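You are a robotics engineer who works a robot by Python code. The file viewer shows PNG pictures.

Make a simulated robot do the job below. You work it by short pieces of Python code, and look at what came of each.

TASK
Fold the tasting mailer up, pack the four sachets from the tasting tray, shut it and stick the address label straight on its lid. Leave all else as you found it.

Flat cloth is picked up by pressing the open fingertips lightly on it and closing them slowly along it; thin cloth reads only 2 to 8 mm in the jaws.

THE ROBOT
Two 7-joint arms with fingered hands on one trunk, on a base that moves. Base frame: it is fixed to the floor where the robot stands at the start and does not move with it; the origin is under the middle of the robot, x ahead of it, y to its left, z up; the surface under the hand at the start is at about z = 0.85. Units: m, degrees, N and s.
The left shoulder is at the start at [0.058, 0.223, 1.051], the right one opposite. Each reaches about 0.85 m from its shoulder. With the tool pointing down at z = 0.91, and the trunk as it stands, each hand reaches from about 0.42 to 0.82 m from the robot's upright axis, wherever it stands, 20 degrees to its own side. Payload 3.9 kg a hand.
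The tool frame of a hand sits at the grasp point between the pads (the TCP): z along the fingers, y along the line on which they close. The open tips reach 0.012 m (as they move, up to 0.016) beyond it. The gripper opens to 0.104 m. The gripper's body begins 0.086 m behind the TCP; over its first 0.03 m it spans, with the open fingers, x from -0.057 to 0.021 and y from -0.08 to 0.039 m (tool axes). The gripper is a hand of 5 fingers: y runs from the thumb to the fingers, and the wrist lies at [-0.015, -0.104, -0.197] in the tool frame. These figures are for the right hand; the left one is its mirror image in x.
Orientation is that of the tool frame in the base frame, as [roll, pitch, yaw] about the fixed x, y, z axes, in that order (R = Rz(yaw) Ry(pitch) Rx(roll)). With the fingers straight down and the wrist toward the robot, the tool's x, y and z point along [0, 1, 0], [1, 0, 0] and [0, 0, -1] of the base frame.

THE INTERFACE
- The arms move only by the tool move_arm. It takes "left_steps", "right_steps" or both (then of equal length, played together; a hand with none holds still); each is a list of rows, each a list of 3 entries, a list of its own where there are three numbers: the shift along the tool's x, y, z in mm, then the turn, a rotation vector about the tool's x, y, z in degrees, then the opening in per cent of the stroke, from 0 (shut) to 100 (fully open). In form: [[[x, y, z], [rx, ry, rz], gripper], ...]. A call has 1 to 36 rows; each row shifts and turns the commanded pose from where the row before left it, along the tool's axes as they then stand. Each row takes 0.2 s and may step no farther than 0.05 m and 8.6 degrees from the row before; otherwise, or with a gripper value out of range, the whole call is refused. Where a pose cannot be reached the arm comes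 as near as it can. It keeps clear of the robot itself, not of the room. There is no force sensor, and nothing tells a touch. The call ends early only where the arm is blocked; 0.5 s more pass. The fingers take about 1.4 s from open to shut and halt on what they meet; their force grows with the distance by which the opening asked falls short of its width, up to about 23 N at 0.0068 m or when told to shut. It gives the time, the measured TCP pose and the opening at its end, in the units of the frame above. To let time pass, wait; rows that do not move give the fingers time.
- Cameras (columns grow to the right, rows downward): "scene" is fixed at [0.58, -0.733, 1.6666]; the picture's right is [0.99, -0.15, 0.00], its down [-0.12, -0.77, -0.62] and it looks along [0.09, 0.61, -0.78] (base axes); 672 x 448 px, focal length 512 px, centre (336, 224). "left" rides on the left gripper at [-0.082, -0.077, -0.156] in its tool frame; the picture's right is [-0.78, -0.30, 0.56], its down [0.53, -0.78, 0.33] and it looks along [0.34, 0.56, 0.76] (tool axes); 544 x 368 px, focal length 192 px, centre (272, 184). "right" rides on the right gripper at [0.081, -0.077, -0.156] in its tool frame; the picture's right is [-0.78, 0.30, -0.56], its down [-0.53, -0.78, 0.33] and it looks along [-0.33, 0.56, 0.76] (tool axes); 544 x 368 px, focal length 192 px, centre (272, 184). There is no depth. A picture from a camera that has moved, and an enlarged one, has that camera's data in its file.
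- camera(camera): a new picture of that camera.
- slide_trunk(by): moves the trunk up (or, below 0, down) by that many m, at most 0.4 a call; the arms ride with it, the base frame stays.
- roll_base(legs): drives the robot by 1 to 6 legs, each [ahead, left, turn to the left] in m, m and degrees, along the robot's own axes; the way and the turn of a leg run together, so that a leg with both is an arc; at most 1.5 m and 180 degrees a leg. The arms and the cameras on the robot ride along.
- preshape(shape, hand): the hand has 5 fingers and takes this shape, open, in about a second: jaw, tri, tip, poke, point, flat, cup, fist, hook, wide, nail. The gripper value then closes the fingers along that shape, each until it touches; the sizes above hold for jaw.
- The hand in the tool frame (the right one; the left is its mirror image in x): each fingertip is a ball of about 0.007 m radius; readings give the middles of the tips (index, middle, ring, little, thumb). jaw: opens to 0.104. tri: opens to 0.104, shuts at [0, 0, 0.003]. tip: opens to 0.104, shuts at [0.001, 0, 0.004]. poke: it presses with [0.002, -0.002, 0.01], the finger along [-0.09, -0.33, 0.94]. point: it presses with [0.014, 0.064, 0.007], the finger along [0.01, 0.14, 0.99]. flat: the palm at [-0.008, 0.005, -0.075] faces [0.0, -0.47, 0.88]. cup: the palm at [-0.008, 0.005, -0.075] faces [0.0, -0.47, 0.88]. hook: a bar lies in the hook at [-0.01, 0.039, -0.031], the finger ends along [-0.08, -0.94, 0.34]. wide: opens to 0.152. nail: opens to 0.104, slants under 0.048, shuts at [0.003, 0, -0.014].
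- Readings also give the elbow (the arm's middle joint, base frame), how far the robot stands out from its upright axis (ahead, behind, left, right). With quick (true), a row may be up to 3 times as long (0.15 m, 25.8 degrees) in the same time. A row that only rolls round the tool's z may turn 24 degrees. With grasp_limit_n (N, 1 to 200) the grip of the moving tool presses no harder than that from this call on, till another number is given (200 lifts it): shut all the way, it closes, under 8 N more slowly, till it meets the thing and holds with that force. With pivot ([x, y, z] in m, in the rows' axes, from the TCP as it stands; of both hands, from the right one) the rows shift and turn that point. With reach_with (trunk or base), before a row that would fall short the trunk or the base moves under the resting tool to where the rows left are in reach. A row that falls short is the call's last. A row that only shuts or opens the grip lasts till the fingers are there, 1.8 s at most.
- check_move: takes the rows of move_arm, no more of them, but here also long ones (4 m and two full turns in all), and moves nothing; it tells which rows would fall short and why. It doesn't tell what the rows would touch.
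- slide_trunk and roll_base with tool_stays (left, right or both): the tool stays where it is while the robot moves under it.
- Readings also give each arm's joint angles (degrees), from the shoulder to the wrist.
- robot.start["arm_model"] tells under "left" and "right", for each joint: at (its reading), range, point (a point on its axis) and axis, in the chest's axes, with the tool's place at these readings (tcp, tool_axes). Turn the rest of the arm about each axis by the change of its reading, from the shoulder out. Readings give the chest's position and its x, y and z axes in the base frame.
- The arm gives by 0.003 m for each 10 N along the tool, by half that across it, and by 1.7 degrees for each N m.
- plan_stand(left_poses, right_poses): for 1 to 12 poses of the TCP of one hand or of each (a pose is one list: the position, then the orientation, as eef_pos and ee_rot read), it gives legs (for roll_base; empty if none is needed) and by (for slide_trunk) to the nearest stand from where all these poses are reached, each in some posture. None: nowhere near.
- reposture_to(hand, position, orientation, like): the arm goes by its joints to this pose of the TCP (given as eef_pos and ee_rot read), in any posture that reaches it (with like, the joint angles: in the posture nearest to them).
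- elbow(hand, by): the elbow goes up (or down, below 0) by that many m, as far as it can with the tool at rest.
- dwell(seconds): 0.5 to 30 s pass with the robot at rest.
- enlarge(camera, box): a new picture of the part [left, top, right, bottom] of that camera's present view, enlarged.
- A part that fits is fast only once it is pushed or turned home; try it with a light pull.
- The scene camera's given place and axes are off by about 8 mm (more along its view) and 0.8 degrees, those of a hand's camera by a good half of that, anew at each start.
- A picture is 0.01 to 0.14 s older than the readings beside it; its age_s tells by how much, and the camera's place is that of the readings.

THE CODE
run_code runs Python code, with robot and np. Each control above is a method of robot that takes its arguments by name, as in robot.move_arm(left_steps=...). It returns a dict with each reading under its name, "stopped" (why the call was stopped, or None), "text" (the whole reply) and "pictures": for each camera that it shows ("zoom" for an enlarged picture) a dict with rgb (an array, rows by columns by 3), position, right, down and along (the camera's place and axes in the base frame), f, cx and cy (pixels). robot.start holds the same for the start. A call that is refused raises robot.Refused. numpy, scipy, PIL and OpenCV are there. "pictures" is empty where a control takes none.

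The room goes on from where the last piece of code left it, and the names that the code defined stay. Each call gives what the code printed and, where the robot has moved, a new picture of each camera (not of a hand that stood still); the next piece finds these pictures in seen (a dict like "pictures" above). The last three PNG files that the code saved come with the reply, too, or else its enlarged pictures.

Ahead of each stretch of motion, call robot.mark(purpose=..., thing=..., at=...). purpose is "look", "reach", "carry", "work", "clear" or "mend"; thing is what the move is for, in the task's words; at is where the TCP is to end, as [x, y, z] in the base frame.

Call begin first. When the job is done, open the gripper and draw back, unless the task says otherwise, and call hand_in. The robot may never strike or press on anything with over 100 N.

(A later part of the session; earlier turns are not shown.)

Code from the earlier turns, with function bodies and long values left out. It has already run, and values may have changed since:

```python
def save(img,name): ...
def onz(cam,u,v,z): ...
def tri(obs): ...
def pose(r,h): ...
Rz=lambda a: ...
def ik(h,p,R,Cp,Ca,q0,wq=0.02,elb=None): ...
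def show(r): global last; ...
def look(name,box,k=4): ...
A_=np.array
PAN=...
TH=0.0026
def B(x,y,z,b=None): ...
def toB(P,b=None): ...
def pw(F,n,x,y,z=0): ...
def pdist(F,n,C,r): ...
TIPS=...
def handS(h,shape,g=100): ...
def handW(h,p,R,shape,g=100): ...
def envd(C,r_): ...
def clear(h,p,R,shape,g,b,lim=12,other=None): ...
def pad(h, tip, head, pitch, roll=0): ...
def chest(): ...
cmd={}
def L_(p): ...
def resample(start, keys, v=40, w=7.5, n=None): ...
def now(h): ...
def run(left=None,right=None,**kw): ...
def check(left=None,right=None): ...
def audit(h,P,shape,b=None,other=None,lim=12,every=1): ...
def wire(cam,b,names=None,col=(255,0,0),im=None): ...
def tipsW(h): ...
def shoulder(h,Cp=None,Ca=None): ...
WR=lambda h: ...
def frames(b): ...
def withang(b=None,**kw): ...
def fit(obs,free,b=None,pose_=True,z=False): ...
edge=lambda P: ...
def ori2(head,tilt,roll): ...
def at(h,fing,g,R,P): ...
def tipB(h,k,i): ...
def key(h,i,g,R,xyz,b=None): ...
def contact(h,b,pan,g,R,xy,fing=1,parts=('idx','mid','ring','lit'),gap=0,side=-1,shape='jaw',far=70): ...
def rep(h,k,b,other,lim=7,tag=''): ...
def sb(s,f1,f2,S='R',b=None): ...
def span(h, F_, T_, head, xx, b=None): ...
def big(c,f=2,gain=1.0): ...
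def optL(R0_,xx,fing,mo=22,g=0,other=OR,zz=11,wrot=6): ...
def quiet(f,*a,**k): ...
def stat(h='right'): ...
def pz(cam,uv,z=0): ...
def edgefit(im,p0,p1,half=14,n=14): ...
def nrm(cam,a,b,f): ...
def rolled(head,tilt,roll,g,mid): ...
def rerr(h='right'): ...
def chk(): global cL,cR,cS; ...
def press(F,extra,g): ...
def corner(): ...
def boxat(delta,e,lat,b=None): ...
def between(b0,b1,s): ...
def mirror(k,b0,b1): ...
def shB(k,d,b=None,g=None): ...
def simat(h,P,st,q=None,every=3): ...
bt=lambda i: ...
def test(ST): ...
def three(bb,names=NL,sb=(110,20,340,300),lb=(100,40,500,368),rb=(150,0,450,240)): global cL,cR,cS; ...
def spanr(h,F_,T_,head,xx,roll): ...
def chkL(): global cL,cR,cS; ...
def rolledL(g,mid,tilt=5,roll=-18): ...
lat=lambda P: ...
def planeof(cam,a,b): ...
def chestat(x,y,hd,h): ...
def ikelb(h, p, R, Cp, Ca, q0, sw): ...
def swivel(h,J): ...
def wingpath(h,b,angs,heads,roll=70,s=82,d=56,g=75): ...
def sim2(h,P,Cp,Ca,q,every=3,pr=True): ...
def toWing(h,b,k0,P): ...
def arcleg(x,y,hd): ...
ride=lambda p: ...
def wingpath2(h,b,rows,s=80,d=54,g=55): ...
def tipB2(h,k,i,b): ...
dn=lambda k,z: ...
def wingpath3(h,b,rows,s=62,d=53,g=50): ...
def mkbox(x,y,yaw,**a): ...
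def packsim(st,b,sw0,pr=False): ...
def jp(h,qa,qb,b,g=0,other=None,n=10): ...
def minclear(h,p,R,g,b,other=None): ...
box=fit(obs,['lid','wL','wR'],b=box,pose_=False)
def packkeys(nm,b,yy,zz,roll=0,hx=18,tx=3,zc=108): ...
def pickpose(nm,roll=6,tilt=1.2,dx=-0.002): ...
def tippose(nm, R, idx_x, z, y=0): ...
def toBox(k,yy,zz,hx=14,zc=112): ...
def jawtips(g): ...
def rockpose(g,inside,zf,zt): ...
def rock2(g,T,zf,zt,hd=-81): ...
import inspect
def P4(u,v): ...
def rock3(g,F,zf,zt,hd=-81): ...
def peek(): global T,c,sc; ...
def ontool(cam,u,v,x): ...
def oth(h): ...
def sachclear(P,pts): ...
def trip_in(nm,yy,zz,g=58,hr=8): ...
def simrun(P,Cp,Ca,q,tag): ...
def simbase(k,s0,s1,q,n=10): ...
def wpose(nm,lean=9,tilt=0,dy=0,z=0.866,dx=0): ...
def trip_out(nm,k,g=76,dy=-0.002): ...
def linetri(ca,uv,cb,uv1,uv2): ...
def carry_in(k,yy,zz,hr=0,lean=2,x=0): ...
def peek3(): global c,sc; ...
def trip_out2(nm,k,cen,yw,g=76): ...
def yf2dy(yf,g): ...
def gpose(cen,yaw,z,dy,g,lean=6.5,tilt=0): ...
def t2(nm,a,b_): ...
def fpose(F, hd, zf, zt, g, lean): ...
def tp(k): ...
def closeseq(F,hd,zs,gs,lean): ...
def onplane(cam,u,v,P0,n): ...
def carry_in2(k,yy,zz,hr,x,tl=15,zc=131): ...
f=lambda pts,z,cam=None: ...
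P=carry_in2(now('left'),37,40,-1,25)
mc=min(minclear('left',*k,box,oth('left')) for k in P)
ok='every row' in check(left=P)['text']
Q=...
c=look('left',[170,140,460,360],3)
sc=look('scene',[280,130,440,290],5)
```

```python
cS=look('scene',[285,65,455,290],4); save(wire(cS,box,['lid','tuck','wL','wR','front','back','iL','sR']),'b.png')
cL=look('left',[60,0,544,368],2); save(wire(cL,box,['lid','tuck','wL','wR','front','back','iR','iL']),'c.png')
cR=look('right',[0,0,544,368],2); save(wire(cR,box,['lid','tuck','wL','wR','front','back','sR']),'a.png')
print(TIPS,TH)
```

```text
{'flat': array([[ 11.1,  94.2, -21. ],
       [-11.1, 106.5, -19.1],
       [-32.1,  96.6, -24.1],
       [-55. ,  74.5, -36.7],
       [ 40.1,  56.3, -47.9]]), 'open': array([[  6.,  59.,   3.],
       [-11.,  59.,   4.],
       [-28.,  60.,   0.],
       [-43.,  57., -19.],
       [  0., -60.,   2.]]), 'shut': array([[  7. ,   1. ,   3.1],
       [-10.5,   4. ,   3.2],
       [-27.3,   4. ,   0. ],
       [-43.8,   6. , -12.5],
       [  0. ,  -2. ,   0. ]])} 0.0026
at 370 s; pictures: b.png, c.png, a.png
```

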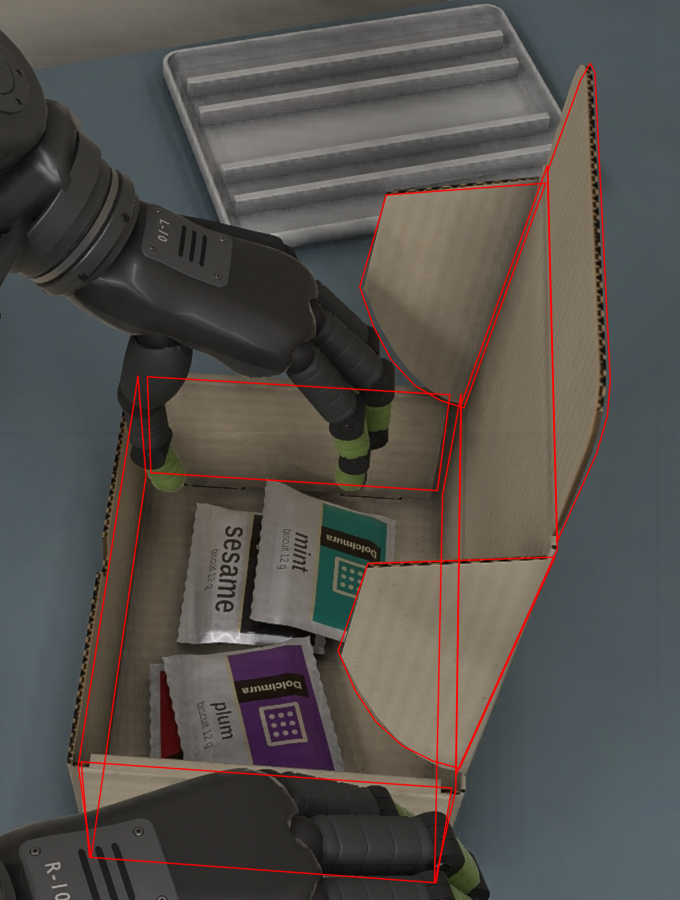

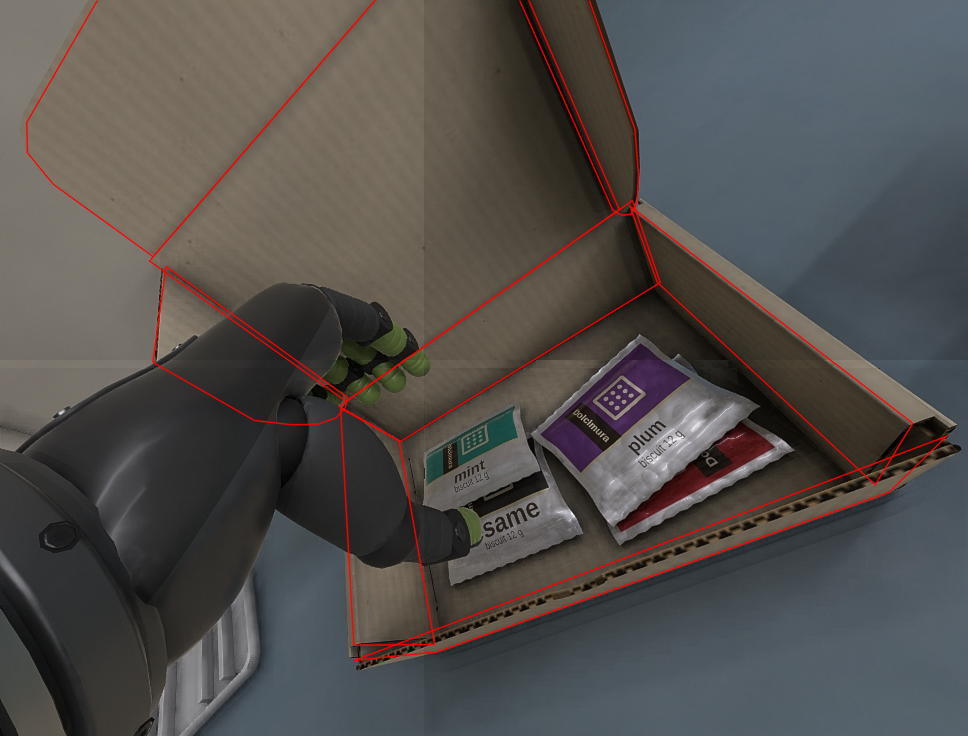

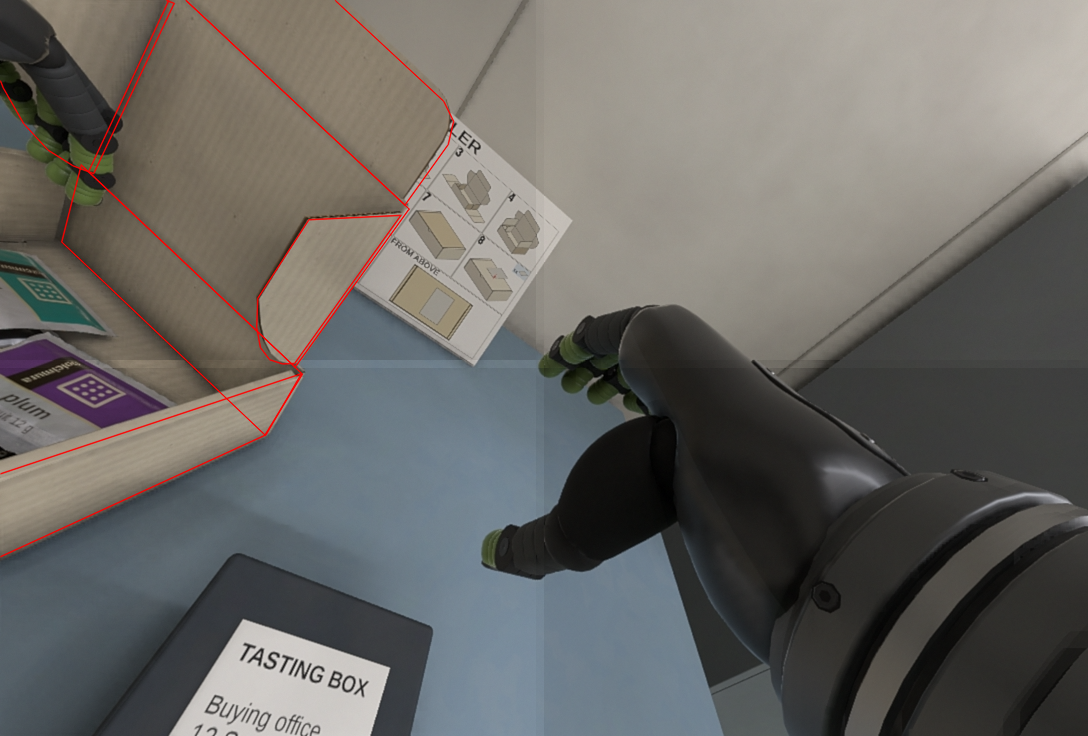

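```python
def bx(be,al,b=None,**kw):
    b=b or box; return withang(b,lid=180-b['a']['back']-be,tuck=al,**kw)
def tkp(be,al,s,y,n=0,b=None): return pw(frames(bx(be,al,b)),'tuck',310.5+s,y,n)
def hingeP(y,b=None): return pw(frames(b or box),'lid',157,y,0)
YL=14; S0=36
def pinchL(be,al,tau,ax=0,g=0,s=S0):
    R=ori2(0,tau,0); M=tkp(be,al,s,YL); u=hingeP(YL)-M; u/=np.linalg.norm(u)
    return (M+u*ax/1000-R@A_([0.003,0,0.0035]),R,g)
kP=pinchL(99,0,8,0,32); print(toB(kP[0]))
A1=resample(now('left'),[(B(5,24,170),ori2(0,20,0),60),(B(45,17,262),ori2(0,32,0),52),(B(80,12,308),ori2(0,32,0),46),(B(108,11,304),ori2(0,20,0),40),pinchL(99,0,11,-18,36),kP],38,7.5)
audit('left',A1,'jaw',other=oth('left'),lim=9)
Cp,Ca=chest(); q=simrun(A1,Cp,Ca,A_(last['left_joint angles']),'approach')
sched=[(99,0,8,0),(99,0,14,3),(99,0,21,5),(99,2,28,6),(98.5,8,35,6),(98,15,42,6),(98,23,49,6),(97.5,32,56,6),(97,42,62,6),(97,52,68,6),(97,62,73,6),(97,72,77,6),(97,82,80,6),(97,91,82,6),(97,99,83,6)]
T1=[pinchL(*s) for s in sched]
for s,k in zip(sched,T1):
    q,e,J=ik('left',k[0],k[1],Cp,Ca,q); print(s,toB(k[0]).round(),q.round(),round(e,1),J[3].round(2),'lat %.2f'%lat(J[3]),clear('left',k[0],k[1],'jaw',3,bx(s[0],s[1]),6,oth('left')))
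```

```text
[112.8096  11.     265.2866]
8 tuck:idxT 9(381,4)
9 tuck:litT 7(370,55)
   approach 10 lat max 0.23 zmin 1.12 err 0.0 sw -37..9 end -37 [ 56.  61. -22.  99.  41. -96.  42.] dq 12.0
(99, 0, 8, 0) [113.  11. 265.] [ 56.  61. -22.  99.  41. -96.  42.] 0.0 [0.59 0.13 1.12] lat 0.10 tuck:litT -6(364,55)
(99, 0, 14, 3) [112.  11. 262.] [ 51.  64. -21. 105.  38. -91.  46.] 0.0 [0.59 0.15 1.12] lat 0.12 tuck:idx2 -8(360,4)
(99, 0, 21, 5) [111.  11. 260.] [ 44.  67. -19. 110.  33. -85.  51.] 0.0 [0.58 0.17 1.11] lat 0.15 tuck:idx2 -10(377,4)
(99, 2, 28, 6) [110.  11. 259.] [ 37.  70. -18. 115.  26. -80.  57.] 0.0 [0.57 0.19 1.12] lat 0.17 tuck:idx2 -10(357,4)
(98.5, 8, 35, 6) [104.  11. 259.] [ 29.  73. -16. 120.  18. -75.  65.] 0.0 [0.56 0.21 1.12] lat 0.19 tuck:idx2 -10(357,4)
(98, 15, 42, 6) [ 98.  11. 259.] [ 21.  76. -14. 124.   8. -73.  73.] 0.0 [0.55 0.22 1.12] lat 0.20 tuck:idx2 -9(357,4)
(98, 23, 49, 6) [ 93.  11. 258.] [ 14.  77. -14. 126.  -4. -71.  81.] 0.0 [0.54 0.23 1.12] lat 0.21 tuck:idx2 -9(357,4)
(97.5, 32, 56, 6) [ 86.  11. 256.] [  8.  76. -13. 127. -17. -71.  88.] 0.0 [0.54 0.24 1.12] lat 0.22 tuck:idx2 -9(358,4)
(97, 42, 62, 6) [ 79.  11. 252.] [  4.  75. -14. 128. -28. -72.  93.] 0.0 [0.53 0.24 1.11] lat 0.22 tuck:lit2 -10(373,55)
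(97, 52, 68, 6) [ 74.  11. 248.] [  1.  73. -16. 126. -40. -72.  97.] 0.0 [0.53 0.24 1.1 ] lat 0.22 tuck:idx2 -10(377,4)
(97, 62, 73, 6) [ 70.  11. 243.] [  0.  70. -18. 124. -50. -73. 101.] 0.0 [0.52 0.24 1.08] lat 0.22 tuck:idx2 -10(365,4)
(97, 72, 77, 6) [ 67.  11. 237.] [ -1.  68. -20. 122. -57. -73. 104.] 0.0 [0.52 0.23 1.07] lat 0.22 tuck:idx2 -10(359,4)
(97, 82, 80, 6) [ 65.  11. 231.] [ -1.  67. -21. 120. -63. -74. 106.] 0.0 [0.51 0.23 1.06] lat 0.22 tuck:idx2 -8(359,4)
(97, 91, 82, 6) [ 64.  11. 225.] [ -1.  65. -23. 118. -67. -74. 108.] 0.0 [0.51 0.23 1.05] lat 0.21 tuck:idxT -8(352,4)
(97, 99, 83, 6) [ 64.  11. 220.] [ -1.  64. -23. 117. -69. -75. 110.] 0.0 [0.51 0.23 1.05] lat 0.21 tuck:idxT -8(352,4)
at 370 s; pictures: none, as the robot has not moved
```

```python
def pushR(be,al,s,pitch,hd=10,y=0,extra=0,b=None):
    p,R=pad('right',tkp(be,al,s,y,-(8.8-extra),b),box['yaw']+hd,pitch); return (p,R,100)
T2s=[(97,72,50,32),(96,85,49,30),(92,95,48,28),(80,96,47,25),(68,96,46,21),(56,96,45,17),(45,97,44,14),(35,99,43,11),(27,101,42,9),(20,99,42,8)]
qr=A_(last['right_joint angles'])
def stopL(x,y,z,hd,tl,g=20,roll=0): return key('left',1,g,ori2(hd,tl,roll),(x,y,z))
kS=stopL(92,12,52,-12,-28)
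oL=handW('left',kS[0],kS[1],'jaw',20)
Rapp=resample(now('right'),[pushR(*T2s[0])],40,8)
for k in Rapp: qr,e,J=ik('right',k[0],k[1],Cp,Ca,qr)
for s in T2s:
    k=pushR(*s); qr,e,J=ik('right',k[0],k[1],Cp,Ca,qr)
    print(s,toB(k[0]).round(),qr.round(),round(e,1),'d %.3f'%np.linalg.norm(J[5]-J[1]),'wrist',J[5].round(2),'elb',J[3].round(2),clear('right',k[0],k[1],'flat',100,bx(s[0],s[1]),6,oL if s[0]<60 else None))
for hd,tl in[(-12,-28),(-30,-20),(-45,-10),(-60,0)]:
    kS=stopL(92,12,52,hd,tl); qq,e,J,d=ikelb('left',kS[0],kS[1],Cp,Ca,A_([56,61,-22,60,41,-96,42.]),-20)
    print(hd,tl,qq.round(),round(e,1),'d %.2f'%d,[clear('left',kS[0],kS[1],'jaw',20,bx(be,96),8) for be in(60,30)])
```

```text
(97, 72, 50, 32) [-41.  -7. 219.] [ 99. -21. -90.  74.  56. -58.  65.] 56.8 d 0.527 wrist [ 0.49 -0.18  1.24] elb [ 0.27 -0.39  1.24] tuck:idxT -7(375,20)
(96, 85, 49, 30) [-47.  -6. 204.] [ 95. -21. -90.  76.  50. -59.  67.] 51.4 d 0.521 wrist [ 0.48 -0.17  1.22] elb [ 0.27 -0.39  1.22] tuck:idxT -4(375,20)
(92, 95, 48, 28) [-59.  -6. 190.] [ 92. -21. -90.  79.  43. -61.  70.] 44.5 d 0.513 wrist [ 0.47 -0.16  1.2 ] elb [ 0.27 -0.4   1.2 ] tuck:idxT -0(375,20)
(80, 96, 47, 25) [-87.  -6. 172.] [ 86. -21. -90.  84.  34. -66.  73.] 31.4 d 0.494 wrist [ 0.45 -0.14  1.18] elb [ 0.27 -0.39  1.17] tuck:midT -0(358,-0)
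(68, 96, 46, 21) [-112.   -5.  147.] [ 76. -21. -90.  89.  21. -72.  74.] 20.2 d 0.478 wrist [ 0.42 -0.13  1.14] elb [ 0.27 -0.39  1.12] tuck:midT 0(357,-0)
(56, 96, 45, 17) [-131.   -4.  117.] [ 62. -21. -90.  91.   5. -75.  70.] 9.2 d 0.469 wrist [ 0.4  -0.11  1.1 ] elb [ 0.25 -0.37  1.06] tuck:midT 0(356,-0)
(45, 97, 44, 14) [-145.   -4.   87.] [ 59. -21. -95.  91.  -2. -75.  75.] 0.0 d 0.471 wrist [ 0.38 -0.09  1.06] elb [ 0.24 -0.36  1.04] tuck:midT -0(355,0)
(35, 99, 43, 11) [-151.   -3.   57.] [  55.  -20. -100.   90.  -10.  -72.   79.] 0.0 d 0.474 wrist [ 0.37 -0.09  1.02] elb [ 0.23 -0.36  1.02] tuck:midT 0(354,0)
(27, 101, 42, 9) [-153.   -3.   32.] [  53.  -19. -103.   88.  -15.  -70.   83.] 0.0 d 0.483 wrist [ 0.36 -0.09  0.99] elb [ 0.22 -0.36  1.01] tuck:midT -0(353,0)
(20, 99, 42, 8) [-156.   -3.   12.] [  51.  -19. -106.   85.  -19.  -69.   86.] 0.0 d 0.490 wrist [ 0.36 -0.09  0.97] elb [ 0.22 -0.35  1.  ] front:idxT 4(-165,20) | tuck:midT -0(353,0)
-12 -28 [ 58.  58. -48.  73.  66. -89.  27.] 0.0 d 0.53 ['back:idxT -5(136,-5) | lid:th2 -10(190,4)', 'back:idxT -5(136,-5) | lid:th2 -10(176,6)']
-30 -20 [ 49.  62. -41.  81.  67. -81.  12.] 0.0 d 0.51 ['back:idxT -7(135,-2) | lid:th1 -13(207,16)', 'back:idxT -7(135,-2) | lid:th2 -10(182,16)']
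-45 -10 [ 36.  66. -28.  86.  72. -71.  -6.] 0.0 d 0.49 ['back:idx2 -10(147,-5) | lid:th1 -14(213,29) | tuck:wrist 6(262,58)', 'back:idx2 -10(147,-5) | lid:th2 -10(190,30)']
-60 0 [ 25.  67. -17.  84.  85. -63. -30.] 0.0 d 0.49 ['back:idx2 -8(153,-3) | lid:th1 -15(218,46) | tuck:wrist -2(268,100) | wL:wrist -0(307,68)', 'back:idx2 -8(153,-3) | lid:th2 -10(188,46)']
at 370 s; pictures: none, as the robot has not moved
```

```python
def reach(h,k,Cp,Ca,q0):
    q,e,J=ik(h,k[0],k[1],Cp,Ca,q0); return q,e,np.linalg.norm(J[5]-J[1]),J
def stop2(y,hd,tl,lean,g=0,z=50,be=58):
    R=ori2(hd,tl,-lean); b=bx(be,96); F=frames(b); C0,r_,n=handS('left','jaw',max(g,8))
    p=at('left',1,g,R,B(130,y,z))
    for i in range(80):
        d=pdist(F,'back',p+C0@R.T,r_)[0]
        if d.min()<=0.3: break
        p=p-Rz(box['yaw'])[:,0]*max(d.min()-0.1,0.3)/1000
    C=p+C0@R.T; i=d.argmin(); m=min(min(pdist(frames(bx(be_,96)),k,C,r_)[0].min() for k in('lid','tuck','wL')) for be_ in(be,30))
    return (p,R,g),n[i],toB(C[i]).round(),round(m),round(envd(C,r_)['table'].min()*1000)
for hd in(0,-30,-60,-75,-90):
    for tl in(-25,-10,5,20,35):
        for lean in(0,-15,15):
            k,nm,P_,m,tb=stop2(10,hd,tl,lean,z=35); W=k[0]+k[1]@WR('left')
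            if m>5 and P_[2]<66: print(hd,tl,lean,nm,P_,'clr',m,'table',tb,'wrist',W.round(2),'d %.2f'%np.linalg.norm(W-[0.2,0.085,1.2]))
```

```text
-75 -25 15 idxT [91.  4. 39.] clr 8 table 27 wrist [ 0.88 -0.12  1.11] d 0.71
-90 5 15 idxT [91.  9. 40.] clr 6 table 29 wrist [ 0.9  -0.03  1.07] d 0.72
-90 20 15 idxT [91.  9. 40.] clr 6 table 30 wrist [0.9  0.02 1.03] d 0.72
at 370 s; pictures: none, as the robot has not moved
```

```python
SL=shoulder('left',Cp,Ca)
for hd in(0,-30,-60,-75,-90):
    for tl in(-35,-25,-10,5,20,35):
        for lean in(0,-15,15,30):
            k,nm,P_,m,tb=stop2(-25,hd,tl,lean,z=40,be=36); W=k[0]+k[1]@WR('left'); d=np.linalg.norm(W-SL)
            if m>4 and P_[2]<68 and d<0.615: print(hd,tl,lean,nm,P_,'clr',m,'table',tb,'wrist',W.round(2),'d %.2f'%d)
def pushR(be,al,s,pitch,hd=10,y=0,extra=0,b=None,roll=0):
    b=b or box; bb=bx(be,al,b); F=frames(bb); p,R=pad('right',pw(F,'tuck',310.5+s,y,-8.8),b['yaw']+hd,pitch,roll)
    C0,r_,n=handS('right','flat',100); m=A_([k.endswith('T') and not k.startswith('th') for k in n]); q=((p+C0[m]@R.T)-F['tuck'][1])@F['tuck'][0]*1000
    pen=(q[:,2]+r_[m]*1000+1.3).max()
    return (p-F['tuck'][0][:,2]*(pen-extra)/1000,R,100)
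T2s=[(97,72,48,32),(85,72,48,28),(70,72,48,24),(55,72,47,20),(43,72,46,16),(34,73,45,14),(31,86,44,12),(27,101,42,10),(20,99,42,9)]
for hd,y in[(25,-25),(35,-30)]:
    print(hd,y); qr=A_(last['right_joint angles'])
    for k in resample(now('right'),[pushR(*T2s[0],hd,y)],40,8): qr,e,J=ik('right',k[0],k[1],Cp,Ca,qr)
    for s in T2s:
        k=pushR(*s,hd,y); qr,e,J=ik('right',k[0],k[1],Cp,Ca,qr)
        print(s,qr.round(),round(e,1),'d %.3f'%np.linalg.norm(J[5]-J[1]),'wrist',J[5].round(2),'elb',J[3].round(2),clear('right',k[0],k[1],'flat',100,bx(s[0],s[1]),6))
```

```text
-75 -10 15 idxT [ 92. -31.  44.] clr 5 table 33 wrist [ 0.87 -0.1   1.1 ] d 0.60
25 -25
(97, 72, 48, 32) [100. -21. -90.  63.  72. -49.  37.] 11.9 d 0.558 wrist [ 0.52 -0.22  1.25] elb [ 0.27 -0.39  1.25] tuck:idxT 0(377,-10)
(85, 72, 48, 28) [ 98. -17. -92.  76.  60. -49.  51.] 0.0 d 0.522 wrist [ 0.49 -0.2   1.23] elb [ 0.27 -0.41  1.24] tuck:idxT 0(378,-10)
(70, 72, 48, 24) [ 93. -13. -94.  90.  43. -52.  65.] 0.0 d 0.473 wrist [ 0.44 -0.2   1.18] elb [ 0.25 -0.44  1.21] tuck:idxT 0(379,-10)
(55, 72, 47, 20) [ 85. -10. -97.  99.  27. -56.  73.] 0.0 d 0.440 wrist [ 0.4  -0.19  1.13] elb [ 0.24 -0.45  1.16] tuck:midT -0(358,-25)
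(43, 72, 46, 16) [  78.   -8. -101.  102.   13.  -57.   79.] 0.0 d 0.426 wrist [ 0.37 -0.18  1.08] elb [ 0.23 -0.45  1.12] tuck:midT -0(357,-25)
(34, 73, 45, 14) [  73.   -7. -104.  102.    5.  -57.   81.] 0.0 d 0.426 wrist [ 0.36 -0.18  1.05] elb [ 0.22 -0.45  1.09] tuck:midT -0(355,-25)
(31, 86, 44, 12) [  69.   -7. -106.  100.   -1.  -54.   83.] 0.0 d 0.437 wrist [ 0.36 -0.18  1.02] elb [ 0.22 -0.45  1.07] tuck:midT -0(355,-25)
(27, 101, 42, 10) [  66.   -7. -107.   96.   -8.  -51.   85.] 0.0 d 0.453 wrist [ 0.36 -0.19  1.  ] elb [ 0.21 -0.44  1.06] tuck:midT -0(353,-25)
(20, 99, 42, 9) [  63.   -7. -108.   94.  -13.  -50.   87.] 0.0 d 0.460 wrist [ 0.36 -0.18  0.97] elb [ 0.21 -0.44  1.04] tuck:midT 0(353,-25)
35 -30
(97, 72, 48, 32) [ 99. -21. -90.  55.  89. -45.  13.] 0.9 d 0.577 wrist [ 0.54 -0.26  1.26] elb [ 0.27 -0.39  1.24] tuck:idxT 0(379,-19)
(85, 72, 48, 28) [ 98. -13. -93.  73.  74. -41.  31.] 0.0 d 0.529 wrist [ 0.5  -0.25  1.23] elb [ 0.26 -0.43  1.24] tuck:idxT 0(381,-19)
(70, 72, 48, 24) [ 91.  -8. -93.  88.  53. -42.  47.] 0.0 d 0.479 wrist [ 0.45 -0.24  1.18] elb [ 0.24 -0.46  1.2 ] tuck:idxT 1(381,-19)
(55, 72, 47, 20) [ 81.  -4. -93.  98.  35. -44.  55.] 0.0 d 0.445 wrist [ 0.41 -0.24  1.13] elb [ 0.22 -0.48  1.14] tuck:midT -0(358,-30)
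(43, 72, 46, 16) [ 72.  -1. -94. 102.  21. -44.  58.] 0.0 d 0.430 wrist [ 0.38 -0.23  1.09] elb [ 0.2  -0.48  1.09] tuck:ringT -0(354,-54)
(34, 73, 45, 14) [ 66.   0. -95. 102.  13. -43.  60.] 0.0 d 0.428 wrist [ 0.37 -0.23  1.05] elb [ 0.19 -0.48  1.06] tuck:ringT -0(353,-54)
(31, 86, 44, 12) [ 62.   1. -95.  99.   7. -39.  60.] 0.0 d 0.438 wrist [ 0.37 -0.23  1.03] elb [ 0.18 -0.47  1.04] tuck:ringT -0(353,-54)
(27, 101, 42, 10) [ 58.   0. -95.  95.   2. -35.  60.] 0.0 d 0.454 wrist [ 0.37 -0.24  1.  ] elb [ 0.17 -0.46  1.02] tuck:ringT 0(353,-54)
(20, 99, 42, 9) [ 54.   1. -95.  93.  -3. -32.  61.] 0.0 d 0.461 wrist [ 0.37 -0.23  0.98] elb [ 0.16 -0.45  1.  ] front:litT 5(-168,-87) | tuck:ringT -0(353,-54)
at 370 s; pictures: none, as the robot has not moved
```

```python
def stop3(y,hd,pitch,roll=0,z=52,be=36,b=None):
    b=b or box; F=frames(bx(be,96,b)); C0,r_,n=handS('left','flat',100); p,R=pad('left',B(135,y,z,b),b['yaw']+hd,pitch,roll)
    for i in range(80):
        d=pdist(F,'back',p+C0@R.T,r_)[0]
        if d.min()<=0.3: break
        p=p-Rz(b['yaw'])[:,0]*max(d.min()-0.1,0.3)/1000
    C=p+C0@R.T; i=d.argmin(); far=A_([not(k.endswith('T') or k.endswith('2')) or k.startswith('th') for k in n])
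    dl=pdist(F,'lid',C[far],r_[far])[0]; j=dl.argmin()
    ds={f_:round(d[[k.startswith(f_) for k in n]].min()) for f_ in('idx','mid','ring','lit')}
    return (p,R,100),n[i],toB(C[i],b).round(),(A_(n)[far][j],round(dl[j])),ds
kR=pushR(34,73,45,14,35,-30); oR=handW('right',kR[0],kR[1],'flat',100)
for hd,pitch,roll in[(0,70,0),(0,80,0),(0,90,0),(-15,80,0),(-15,80,-15),(-30,75,-25),(-30,85,-28),(-45,70,-40),(-60,65,-55)]:
    k,nm,P_,m,ds=stop3(-42,hd,pitch,roll); qq,e,J,d=ikelb('left',k[0],k[1],Cp,Ca,A_([56,61,-22,60,41,-96,42.]),-10)
    print(hd,pitch,roll,nm,P_,m,ds,qq.round(),round(e,1),'d %.2f'%d,clear('left',k[0],k[1],'flat',100,bx(36,73),-3,oR))
```

```text
0 70 0 idx2 [ 93. -63.  80.] (np.str_('idx1'), 9) {'idx': 0, 'mid': 6, 'ring': 7, 'lit': 3} [ 68.  63. -65.  93.  72. -90.  59.] 0.0 d 0.46 
0 80 0 idx2 [ 94. -64.  76.] (np.str_('idx1'), 13) {'idx': 0, 'mid': 6, 'ring': 6, 'lit': 5} [ 75.  59. -70.  82.  81. -95.  53.] 0.0 d 0.50 
0 90 0 idx2 [ 94. -64.  78.] (np.str_('mid1'), 17) {'idx': 0, 'mid': 6, 'ring': 6, 'lit': 8} [  79.   54.  -73.   68.   88. -102.   46.] 0.0 d 0.54 
-15 80 0 idx2 [ 94. -60.  76.] (np.str_('thT'), 12) {'idx': 0, 'mid': 11, 'ring': 17, 'lit': 19} [ 74.  60. -69.  80.  81. -95.  35.] 0.0 d 0.51 
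-15 80 -15 idx2 [ 94. -63.  77.] (np.str_('idx1'), 14) {'idx': 0, 'mid': 6, 'ring': 6, 'lit': 4} [ 74.  61. -69.  82.  83. -94.  51.] 0.0 d 0.50 
-30 75 -25 idx2 [ 94. -60.  77.] (np.str_('idx1'), 13) {'idx': 0, 'mid': 8, 'ring': 10, 'lit': 6} [ 69.  65. -65.  86.  83. -88.  45.] 0.0 d 0.49 
-30 85 -28 idx2 [ 94. -62.  78.] (np.str_('idx1'), 16) {'idx': 0, 'mid': 6, 'ring': 8, 'lit': 7} [ 77.  58. -71.  75.  87. -98.  46.] 0.0 d 0.53 
-45 70 -40 idx2 [ 94. -56.  79.] (np.str_('mid1'), 13) {'idx': 0, 'mid': 7, 'ring': 10, 'lit': 5} [ 63.  69. -59.  88.  86. -82.  42.] 0.0 d 0.48 
-60 65 -55 idx2 [ 92. -52.  81.] (np.str_('mid1'), 11) {'idx': 0, 'mid': 6, 'ring': 9, 'lit': 4} [ 56.  71. -52.  86.  93. -78.  35.] 0.0 d 0.49
at 370 s; pictures: none, as the robot has not moved
```

```python
A1=resample(now('left'),[(B(5,24,170),ori2(0,20,0),60),(B(45,17,262),ori2(0,32,0),52),(B(76,12,312),ori2(0,32,0),46),(B(108,11,310),ori2(0,20,0),42),pinchL(99,0,11,-20,38),pinchL(99,0,7,0,34)],38,7.5)
audit('left',A1,'jaw',other=oth('left'),lim=9)
robot.mark(purpose='reach',thing='tuck flap of the mailer',at=L_(A1[-1][0]))
r=run(left=A1); stat('left'); print([toB(t).round(0).tolist() for t in tipsW('left')])
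def peek4(b=None,names=['lid','tuck','wL','wR','front','back']):
    global cS,cL,cR
    cS=look('scene',[285,40,465,290],3.5); save(wire(cS,b,names) if b else cS['rgb'],'b.png')
    cR=look('right',[0,0,400,260],2.2); save(wire(cR,b,names) if b else cR['rgb'],'a.png')
    cL=look('left',[100,40,480,340],2.2); save(wire(cL,b,names) if b else cL['rgb'],'c.png')
peek4(box)
```

```text
t 372.1 stopped None
left [0.8232, -0.1369, 1.121] [173.2, 0.2, 76.4] w 0.0363 jaw q [56.2, 60.4, -21.1, 97.6, 40.7, -97.0, 40.0] elb [0.5877, 0.122, 1.1242]
right [0.6636, -0.4004, 1.0608] [150.0, 0.0, 98.3] w 0.0824 jaw q [107.8, 0.3, -121.8, 70.6, 34.3, -5.4, 86.2] elb [0.198, -0.4946, 1.2865]
left err mm [3.  0.7 3.2] deg [-0.1  0.2  0.1] tips [[-6.3, 24.4, 2.9], [10.4, 25.9, 2.6], [26.4, 24.6, 1.7], [42.1, 28.1, -12.2], [0.2, -21.7, 2.1]]
t 372.1 err [2.7 1.4 3.2] other [ 1.9  0.3 -0.3] w 0.0363 tips y [ 6.1 22.8 38.8 54.6 12.5] z [268.5 268.9 269.6 283.8 263.8] tool y [ 24.4  25.9  24.6  28.1 -21.7]
[[140.0, 6.0, 269.0], [142.0, 23.0, 269.0], [140.0, 39.0, 270.0], [142.0, 55.0, 284.0], [94.0, 13.0, 264.0]]
at 372 s; pictures: scene, left, b.png, a.png, c.png
```

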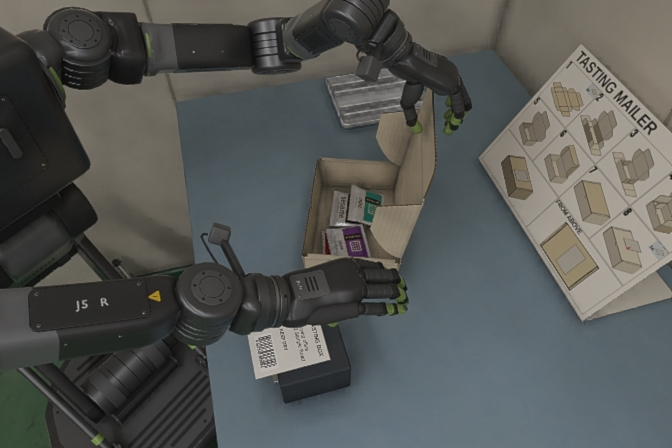

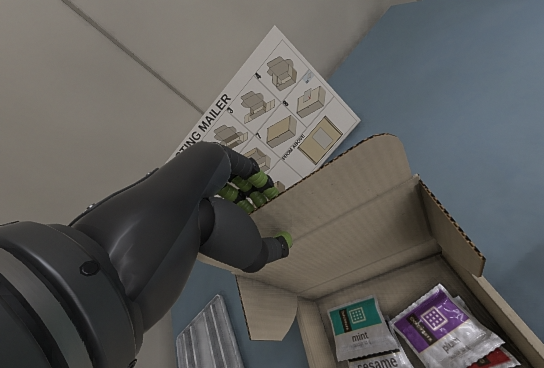

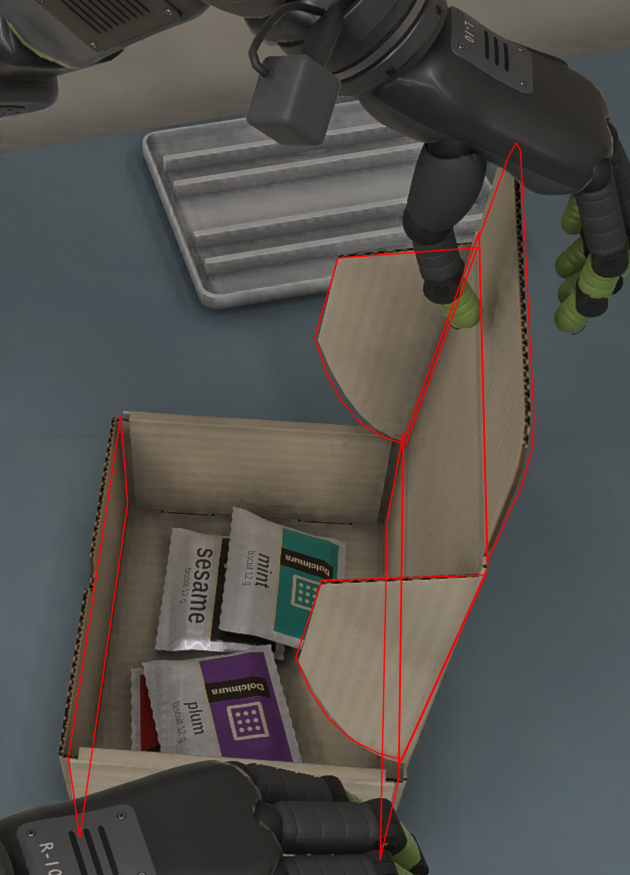

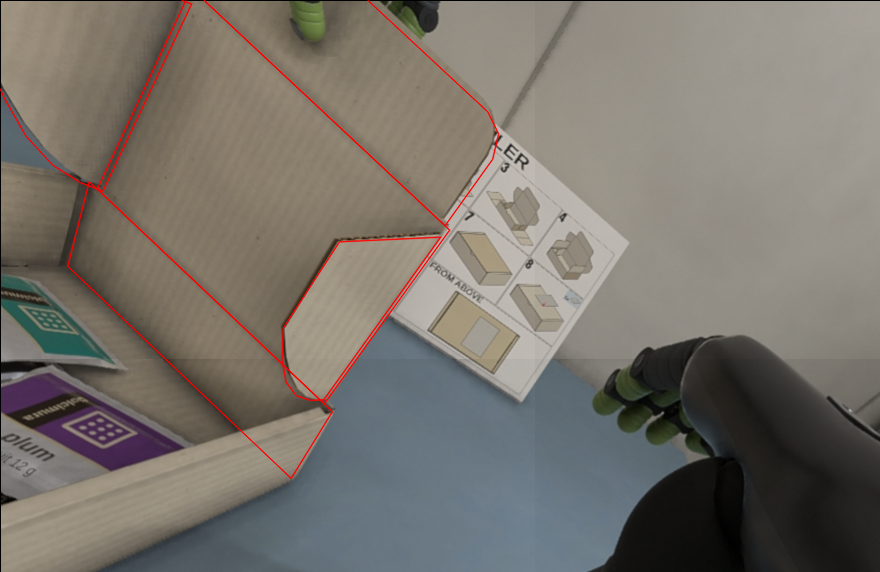

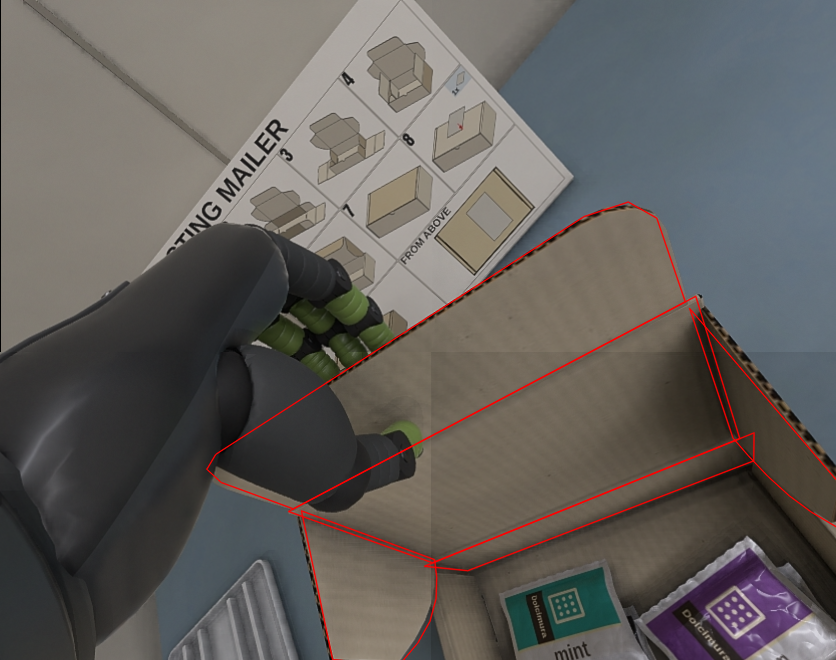

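```python
p,R=pose(last,'left'); cmd['left']=(p.copy(),cmd['left'][1])
G=[pinchL(98.7,0,7,0,16),pinchL(98.7,0,7,0,6),pinchL(98.7,0,7,0,0)]
robot.mark(purpose='work',thing='tuck flap of the mailer',at=L_(T1[-1][0]))
r=run(left=G+T1[1:8],grasp_limit_n=200); stat('left'); print([toB(t).round(0).tolist() for t in tipsW('left')])
peek4(bx(97.5,32))
```

```text
t 375.8 stopped None
left [0.7911, -0.1311, 1.1103] [124.1, -0.2, 76.3] w 0.0039 jaw q [5.4, 73.8, -8.7, 127.4, -16.4, -70.3, 84.0] elb [0.5262, 0.2336, 1.1099]
right [0.6631, -0.3991, 1.0608] [150.0, 0.0, 98.3] w 0.0824 jaw q [108.5, 0.0, -122.3, 70.5, 34.8, -5.0, 86.5] elb [0.2002, -0.4927, 1.2884]
left err mm [-2.7  0.   2.2] deg [0.2 0.  0. ] tips [[-4.6, 8.0, 3.9], [10.5, 7.0, 2.6], [27.5, 6.4, -0.4], [43.0, 9.1, -12.2], [0.0, -4.6, 1.4]]
t 375.8 err [-2.6 -0.6  2.2] other [ 1.1  1.4 -0.3] w 0.0039 tips y [ 5.8 20.9 37.9 53.3 10.4] z [262.2 262.2 263.4 272.3 253.2] tool y [ 8.   7.   6.4  9.1 -4.6]
[[91.0, 6.0, 262.0], [89.0, 21.0, 262.0], [86.0, 38.0, 263.0], [78.0, 53.0, 272.0], [82.0, 10.0, 253.0]]
at 376 s; pictures: scene, left, b.png, a.png, c.png
```

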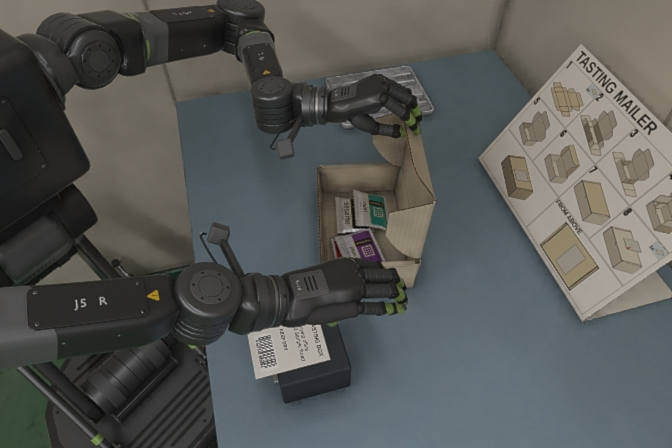

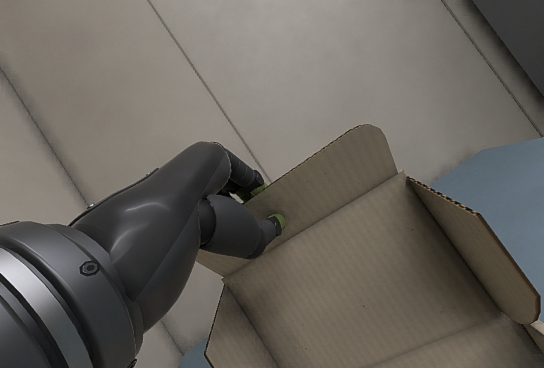

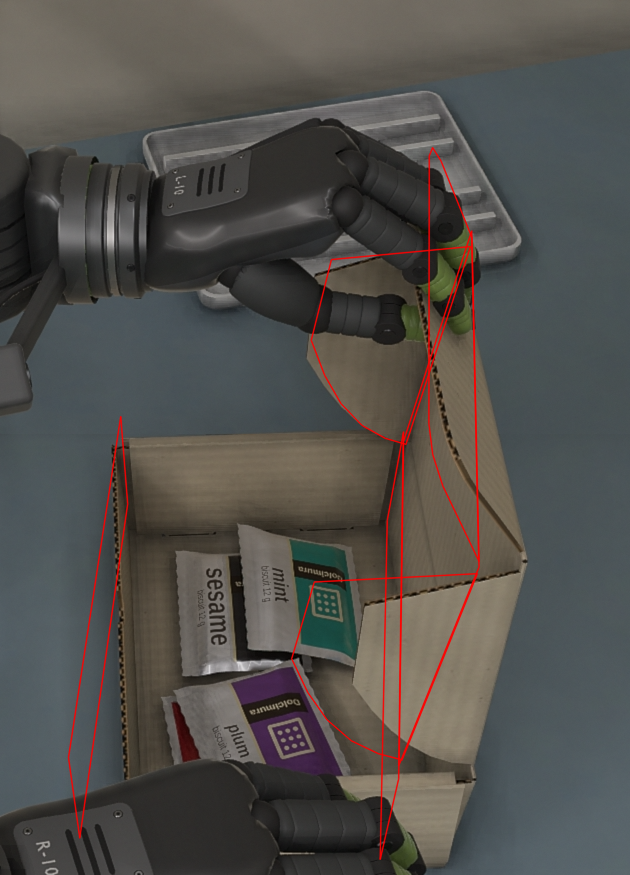

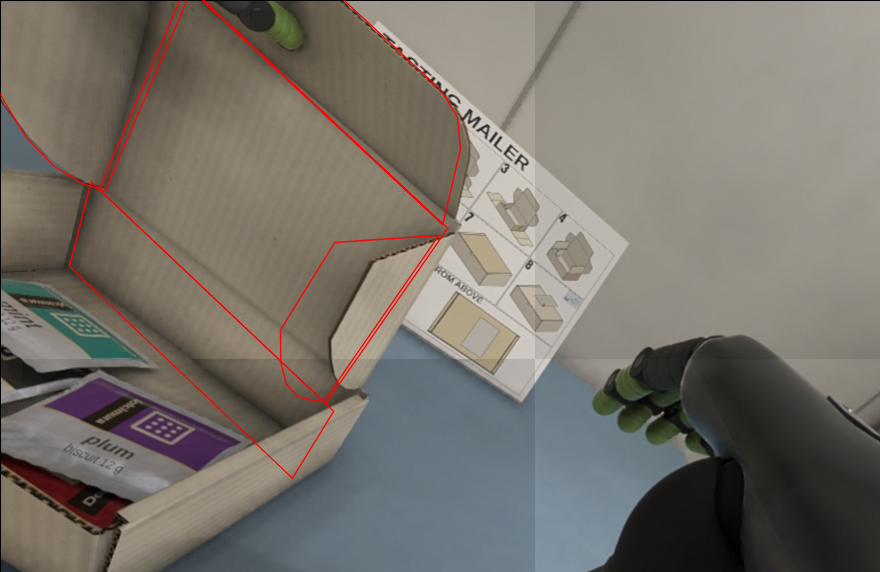

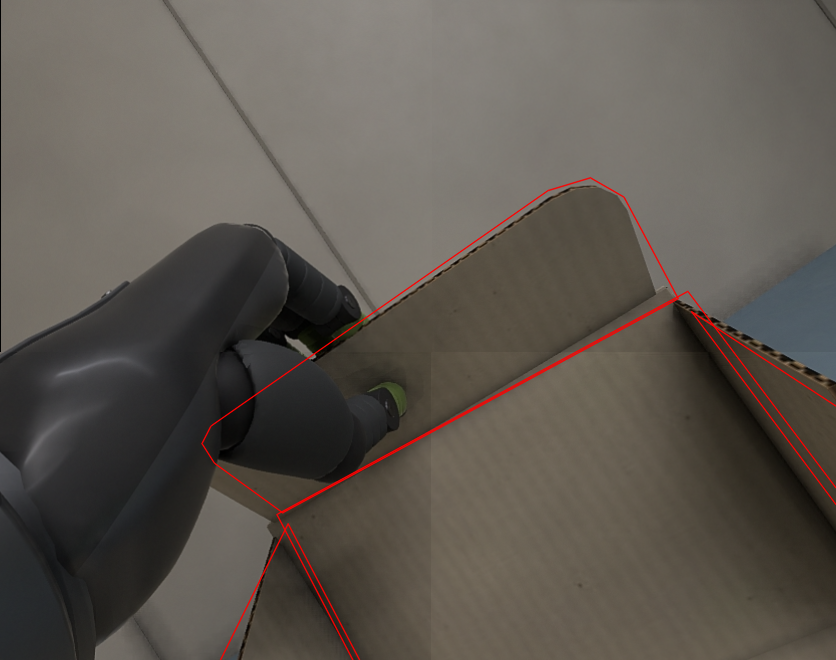

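```python
obs=[(cS,'lid',(310.5,-113),(526,560)),(cS,'wR',(280,-179),(363,604)),(cS,'wR',(223.5,-179),(353,683)),(cS,'back',(157,-121),(475,768)),(cS,'front',(-155.5,121),(114,447)),(cS,'wL',(280,179),(315,275)),(cS,'wL',(223.5,179),(307,355)),(cS,'back',(81,-121),(448,868)),
(cR,'lid',(310.5,-113),(461,226)),(cR,'wR',(280,-179),(372,261)),(cR,'wR',(223.5,-179),(330,340)),(cR,'back',(157,-121),(367,395)),(cR,'front',(-155.5,-121),(118,530)),
(cL,'tuck',(373,-103),(597,187)),(cL,'tuck',(310.5,-109),(657,292)),(cS,'tuck',(378,-90),(452,455))]
b1=fit(obs,['lid','tuck','back','front','wL','wR'],bx(97.5,32))
save(wire(cS,b1,['lid','tuck','wL','wR','front','back']),'b.png'); save(wire(cL,b1,['lid','tuck','wL','wR','front','back']),'c.png')
F=frames(b1); print([((t-F['tuck'][1])@F['tuck'][0]*1000).round(0).tolist() for t in tipsW('left')])
```

```text
c [ 0.7233 -0.137   0.8525] yaw -5.4 {'front': 87.5, 'back': 86.1, 'lid': 2.2, 'wR': 92.6, 'eBR': 90.7, 'sR': 90.0, 'eFR': 90.0, 'tR': 80.0, 'iR': 101.0, 'eBL': 92.0, 'eFL': 88.0, 'sL': 90.0, 'tL': 80.0, 'iL': 101.0, 'wL': 85.7, 'tuck': 36.3} tip None res [  2.   4.   3.  -1.  -0.  -2.   0.  13.   4.   0.  -2.  -1.  -2.   1.  -1.  -6.   3.   2.   2.   1.   1.  -1.   5.   1.  -1.   3.   3.   1.  -4.
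   2.  -6. -16.]
[[348.0, 7.0, -6.0], [348.0, 22.0, -6.0], [349.0, 39.0, -7.0], [360.0, 56.0, -7.0], [345.0, 13.0, 6.0]]
at 376 s; pictures: b.png, c.png
```

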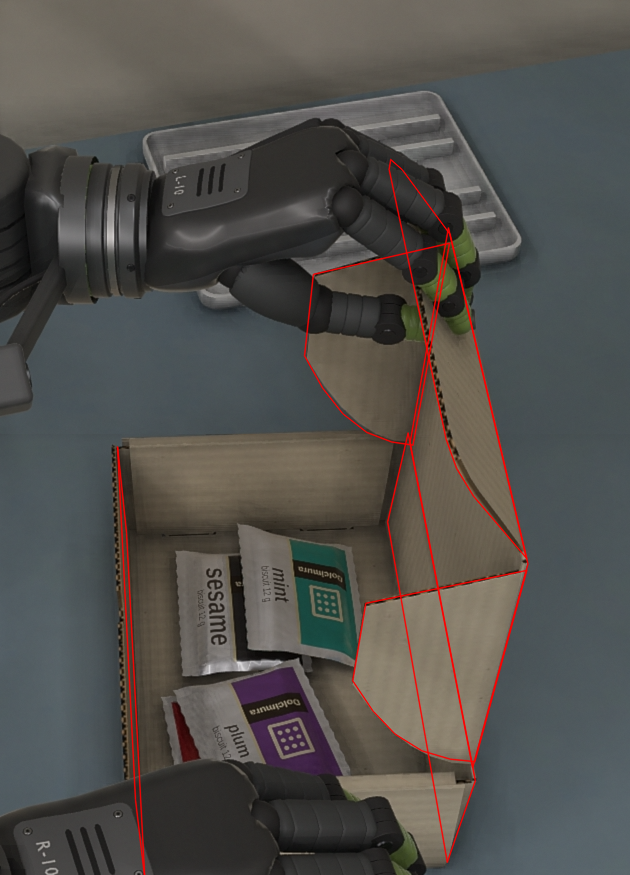

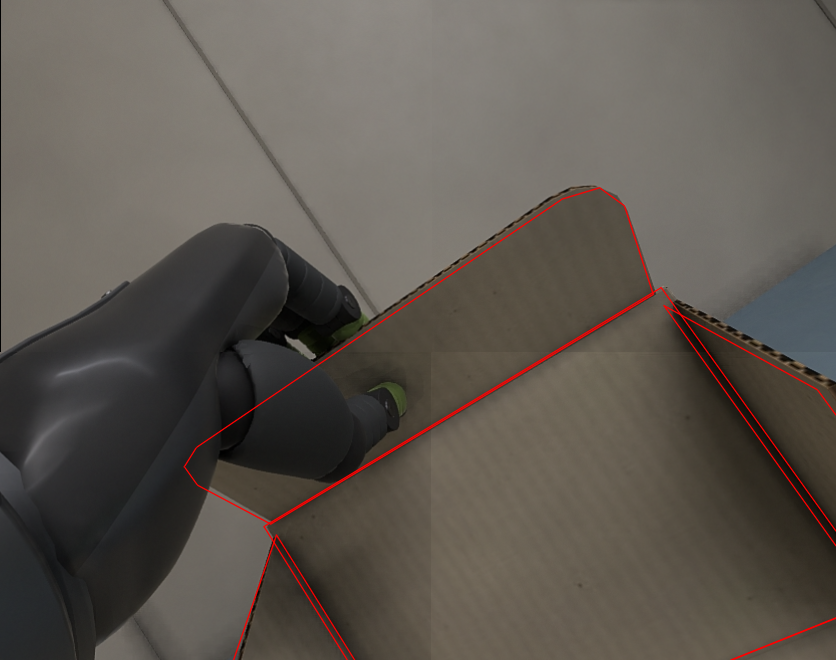

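```python
old=box; box=withang(b1,back=87,wL=88,wR=91.5); box['a']['lid']=180-87-91.7
p,R=pose(last,'left'); M=p+R@A_([0.003,0,0.0035]); F=frames(b1); q_=(M-F['tuck'][1])@F['tuck'][0]*1000; print(q_.round(1))
YL=q_[1]; S0=36
def pinchL(be,al,tau,ax=0,g=0,s=S0,hd=-8):
    R=ori2(hd,tau,0); M=tkp(be,al,s,YL); u=hingeP(YL)-M; u/=np.linalg.norm(u)
    return (M+u*ax/1000-R@A_([0.003,0,0.0035]),R,g)
print(toB(now('left')[0]),toB(pinchL(91.7,35,56,3)[0]))
sched=[(92.5,43,62,5,0,S0,-7),(93.5,52,68,6,0,S0,-6),(94.5,62,73,6,0,S0,-5),(95,72,77,6,0,S0,-4),(95.5,81,80,6,0,S0,-3),(96,89,82,5,0,S0,-2)]
T1=[pinchL(*s) for s in sched]
simrun(T1,*chest(),A_(last['left_joint angles']),'fold')
for s,k in zip(sched,T1): print(toB(k[0]).round(),clear('left',k[0],k[1],'jaw',3,bx(s[0],s[1]),6,oth('left')))
r=run(left=T1); stat('left'); print([toB(t).round(0).tolist() for t in tipsW('left')])
peek4(bx(96,89))
```

```text
[345.   14.9   0.8]
[ 69.6575  12.5377 255.5586] [ 66.7234  12.3139 257.0848]
   fold 6 lat max 0.21 zmin 1.02 err 0.0 sw -20..-15 end -20 [  5.  57. -22. 115. -67. -73. 100.] dq 12.0
[ 65.  12. 252.] tuck:idx2 -10(372,6)
[ 64.  12. 247.] tuck:idx2 -10(371,6)
[ 64.  12. 242.] tuck:idx2 -10(359,6)
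[ 62.  12. 236.] tuck:idx2 -9(359,6)
[ 62.  12. 231.] tuck:idx2 -8(359,5)
[ 62.  12. 227.] tuck:idxT -8(353,5)
t 377.4 stopped None
left [0.7844, -0.1303, 1.0846] [97.6, 0.4, 82.5] w 0.0038 jaw q [3.5, 56.7, -20.1, 115.1, -68.0, -72.6, 100.1] elb [0.4962, 0.1998, 1.0186]
right [0.6627, -0.3986, 1.061] [150.0, 0.0, 98.3] w 0.0824 jaw q [108.0, 0.0, -122.1, 70.3, 34.5, -5.1, 86.3] elb [0.1941, -0.4937, 1.289]
left err mm [-2.1  0.7  4.9] deg [-0.4 -0.3 -0.1] tips [[-11.6, 6.9, 3.2], [10.5, 7.6, 2.7], [26.7, 7.9, 0.0], [41.9, 8.3, -11.8], [-2.8, -5.0, 1.4]]
t 377.4 err [-2.1  0.5  4.9] other [ 0.9  1.7 -0.1] w 0.0038 tips y [ 0.8 22.9 39.2 54.8  9.6] z [238.6 239.2 239.7 241.6 227. ] tool y [ 6.9  7.6  7.9  8.3 -5. ]
[[64.0, 1.0, 239.0], [64.0, 23.0, 239.0], [62.0, 39.0, 240.0], [51.0, 55.0, 242.0], [61.0, 10.0, 227.0]]
at 377 s; pictures: scene, left, b.png, a.png, c.png
```

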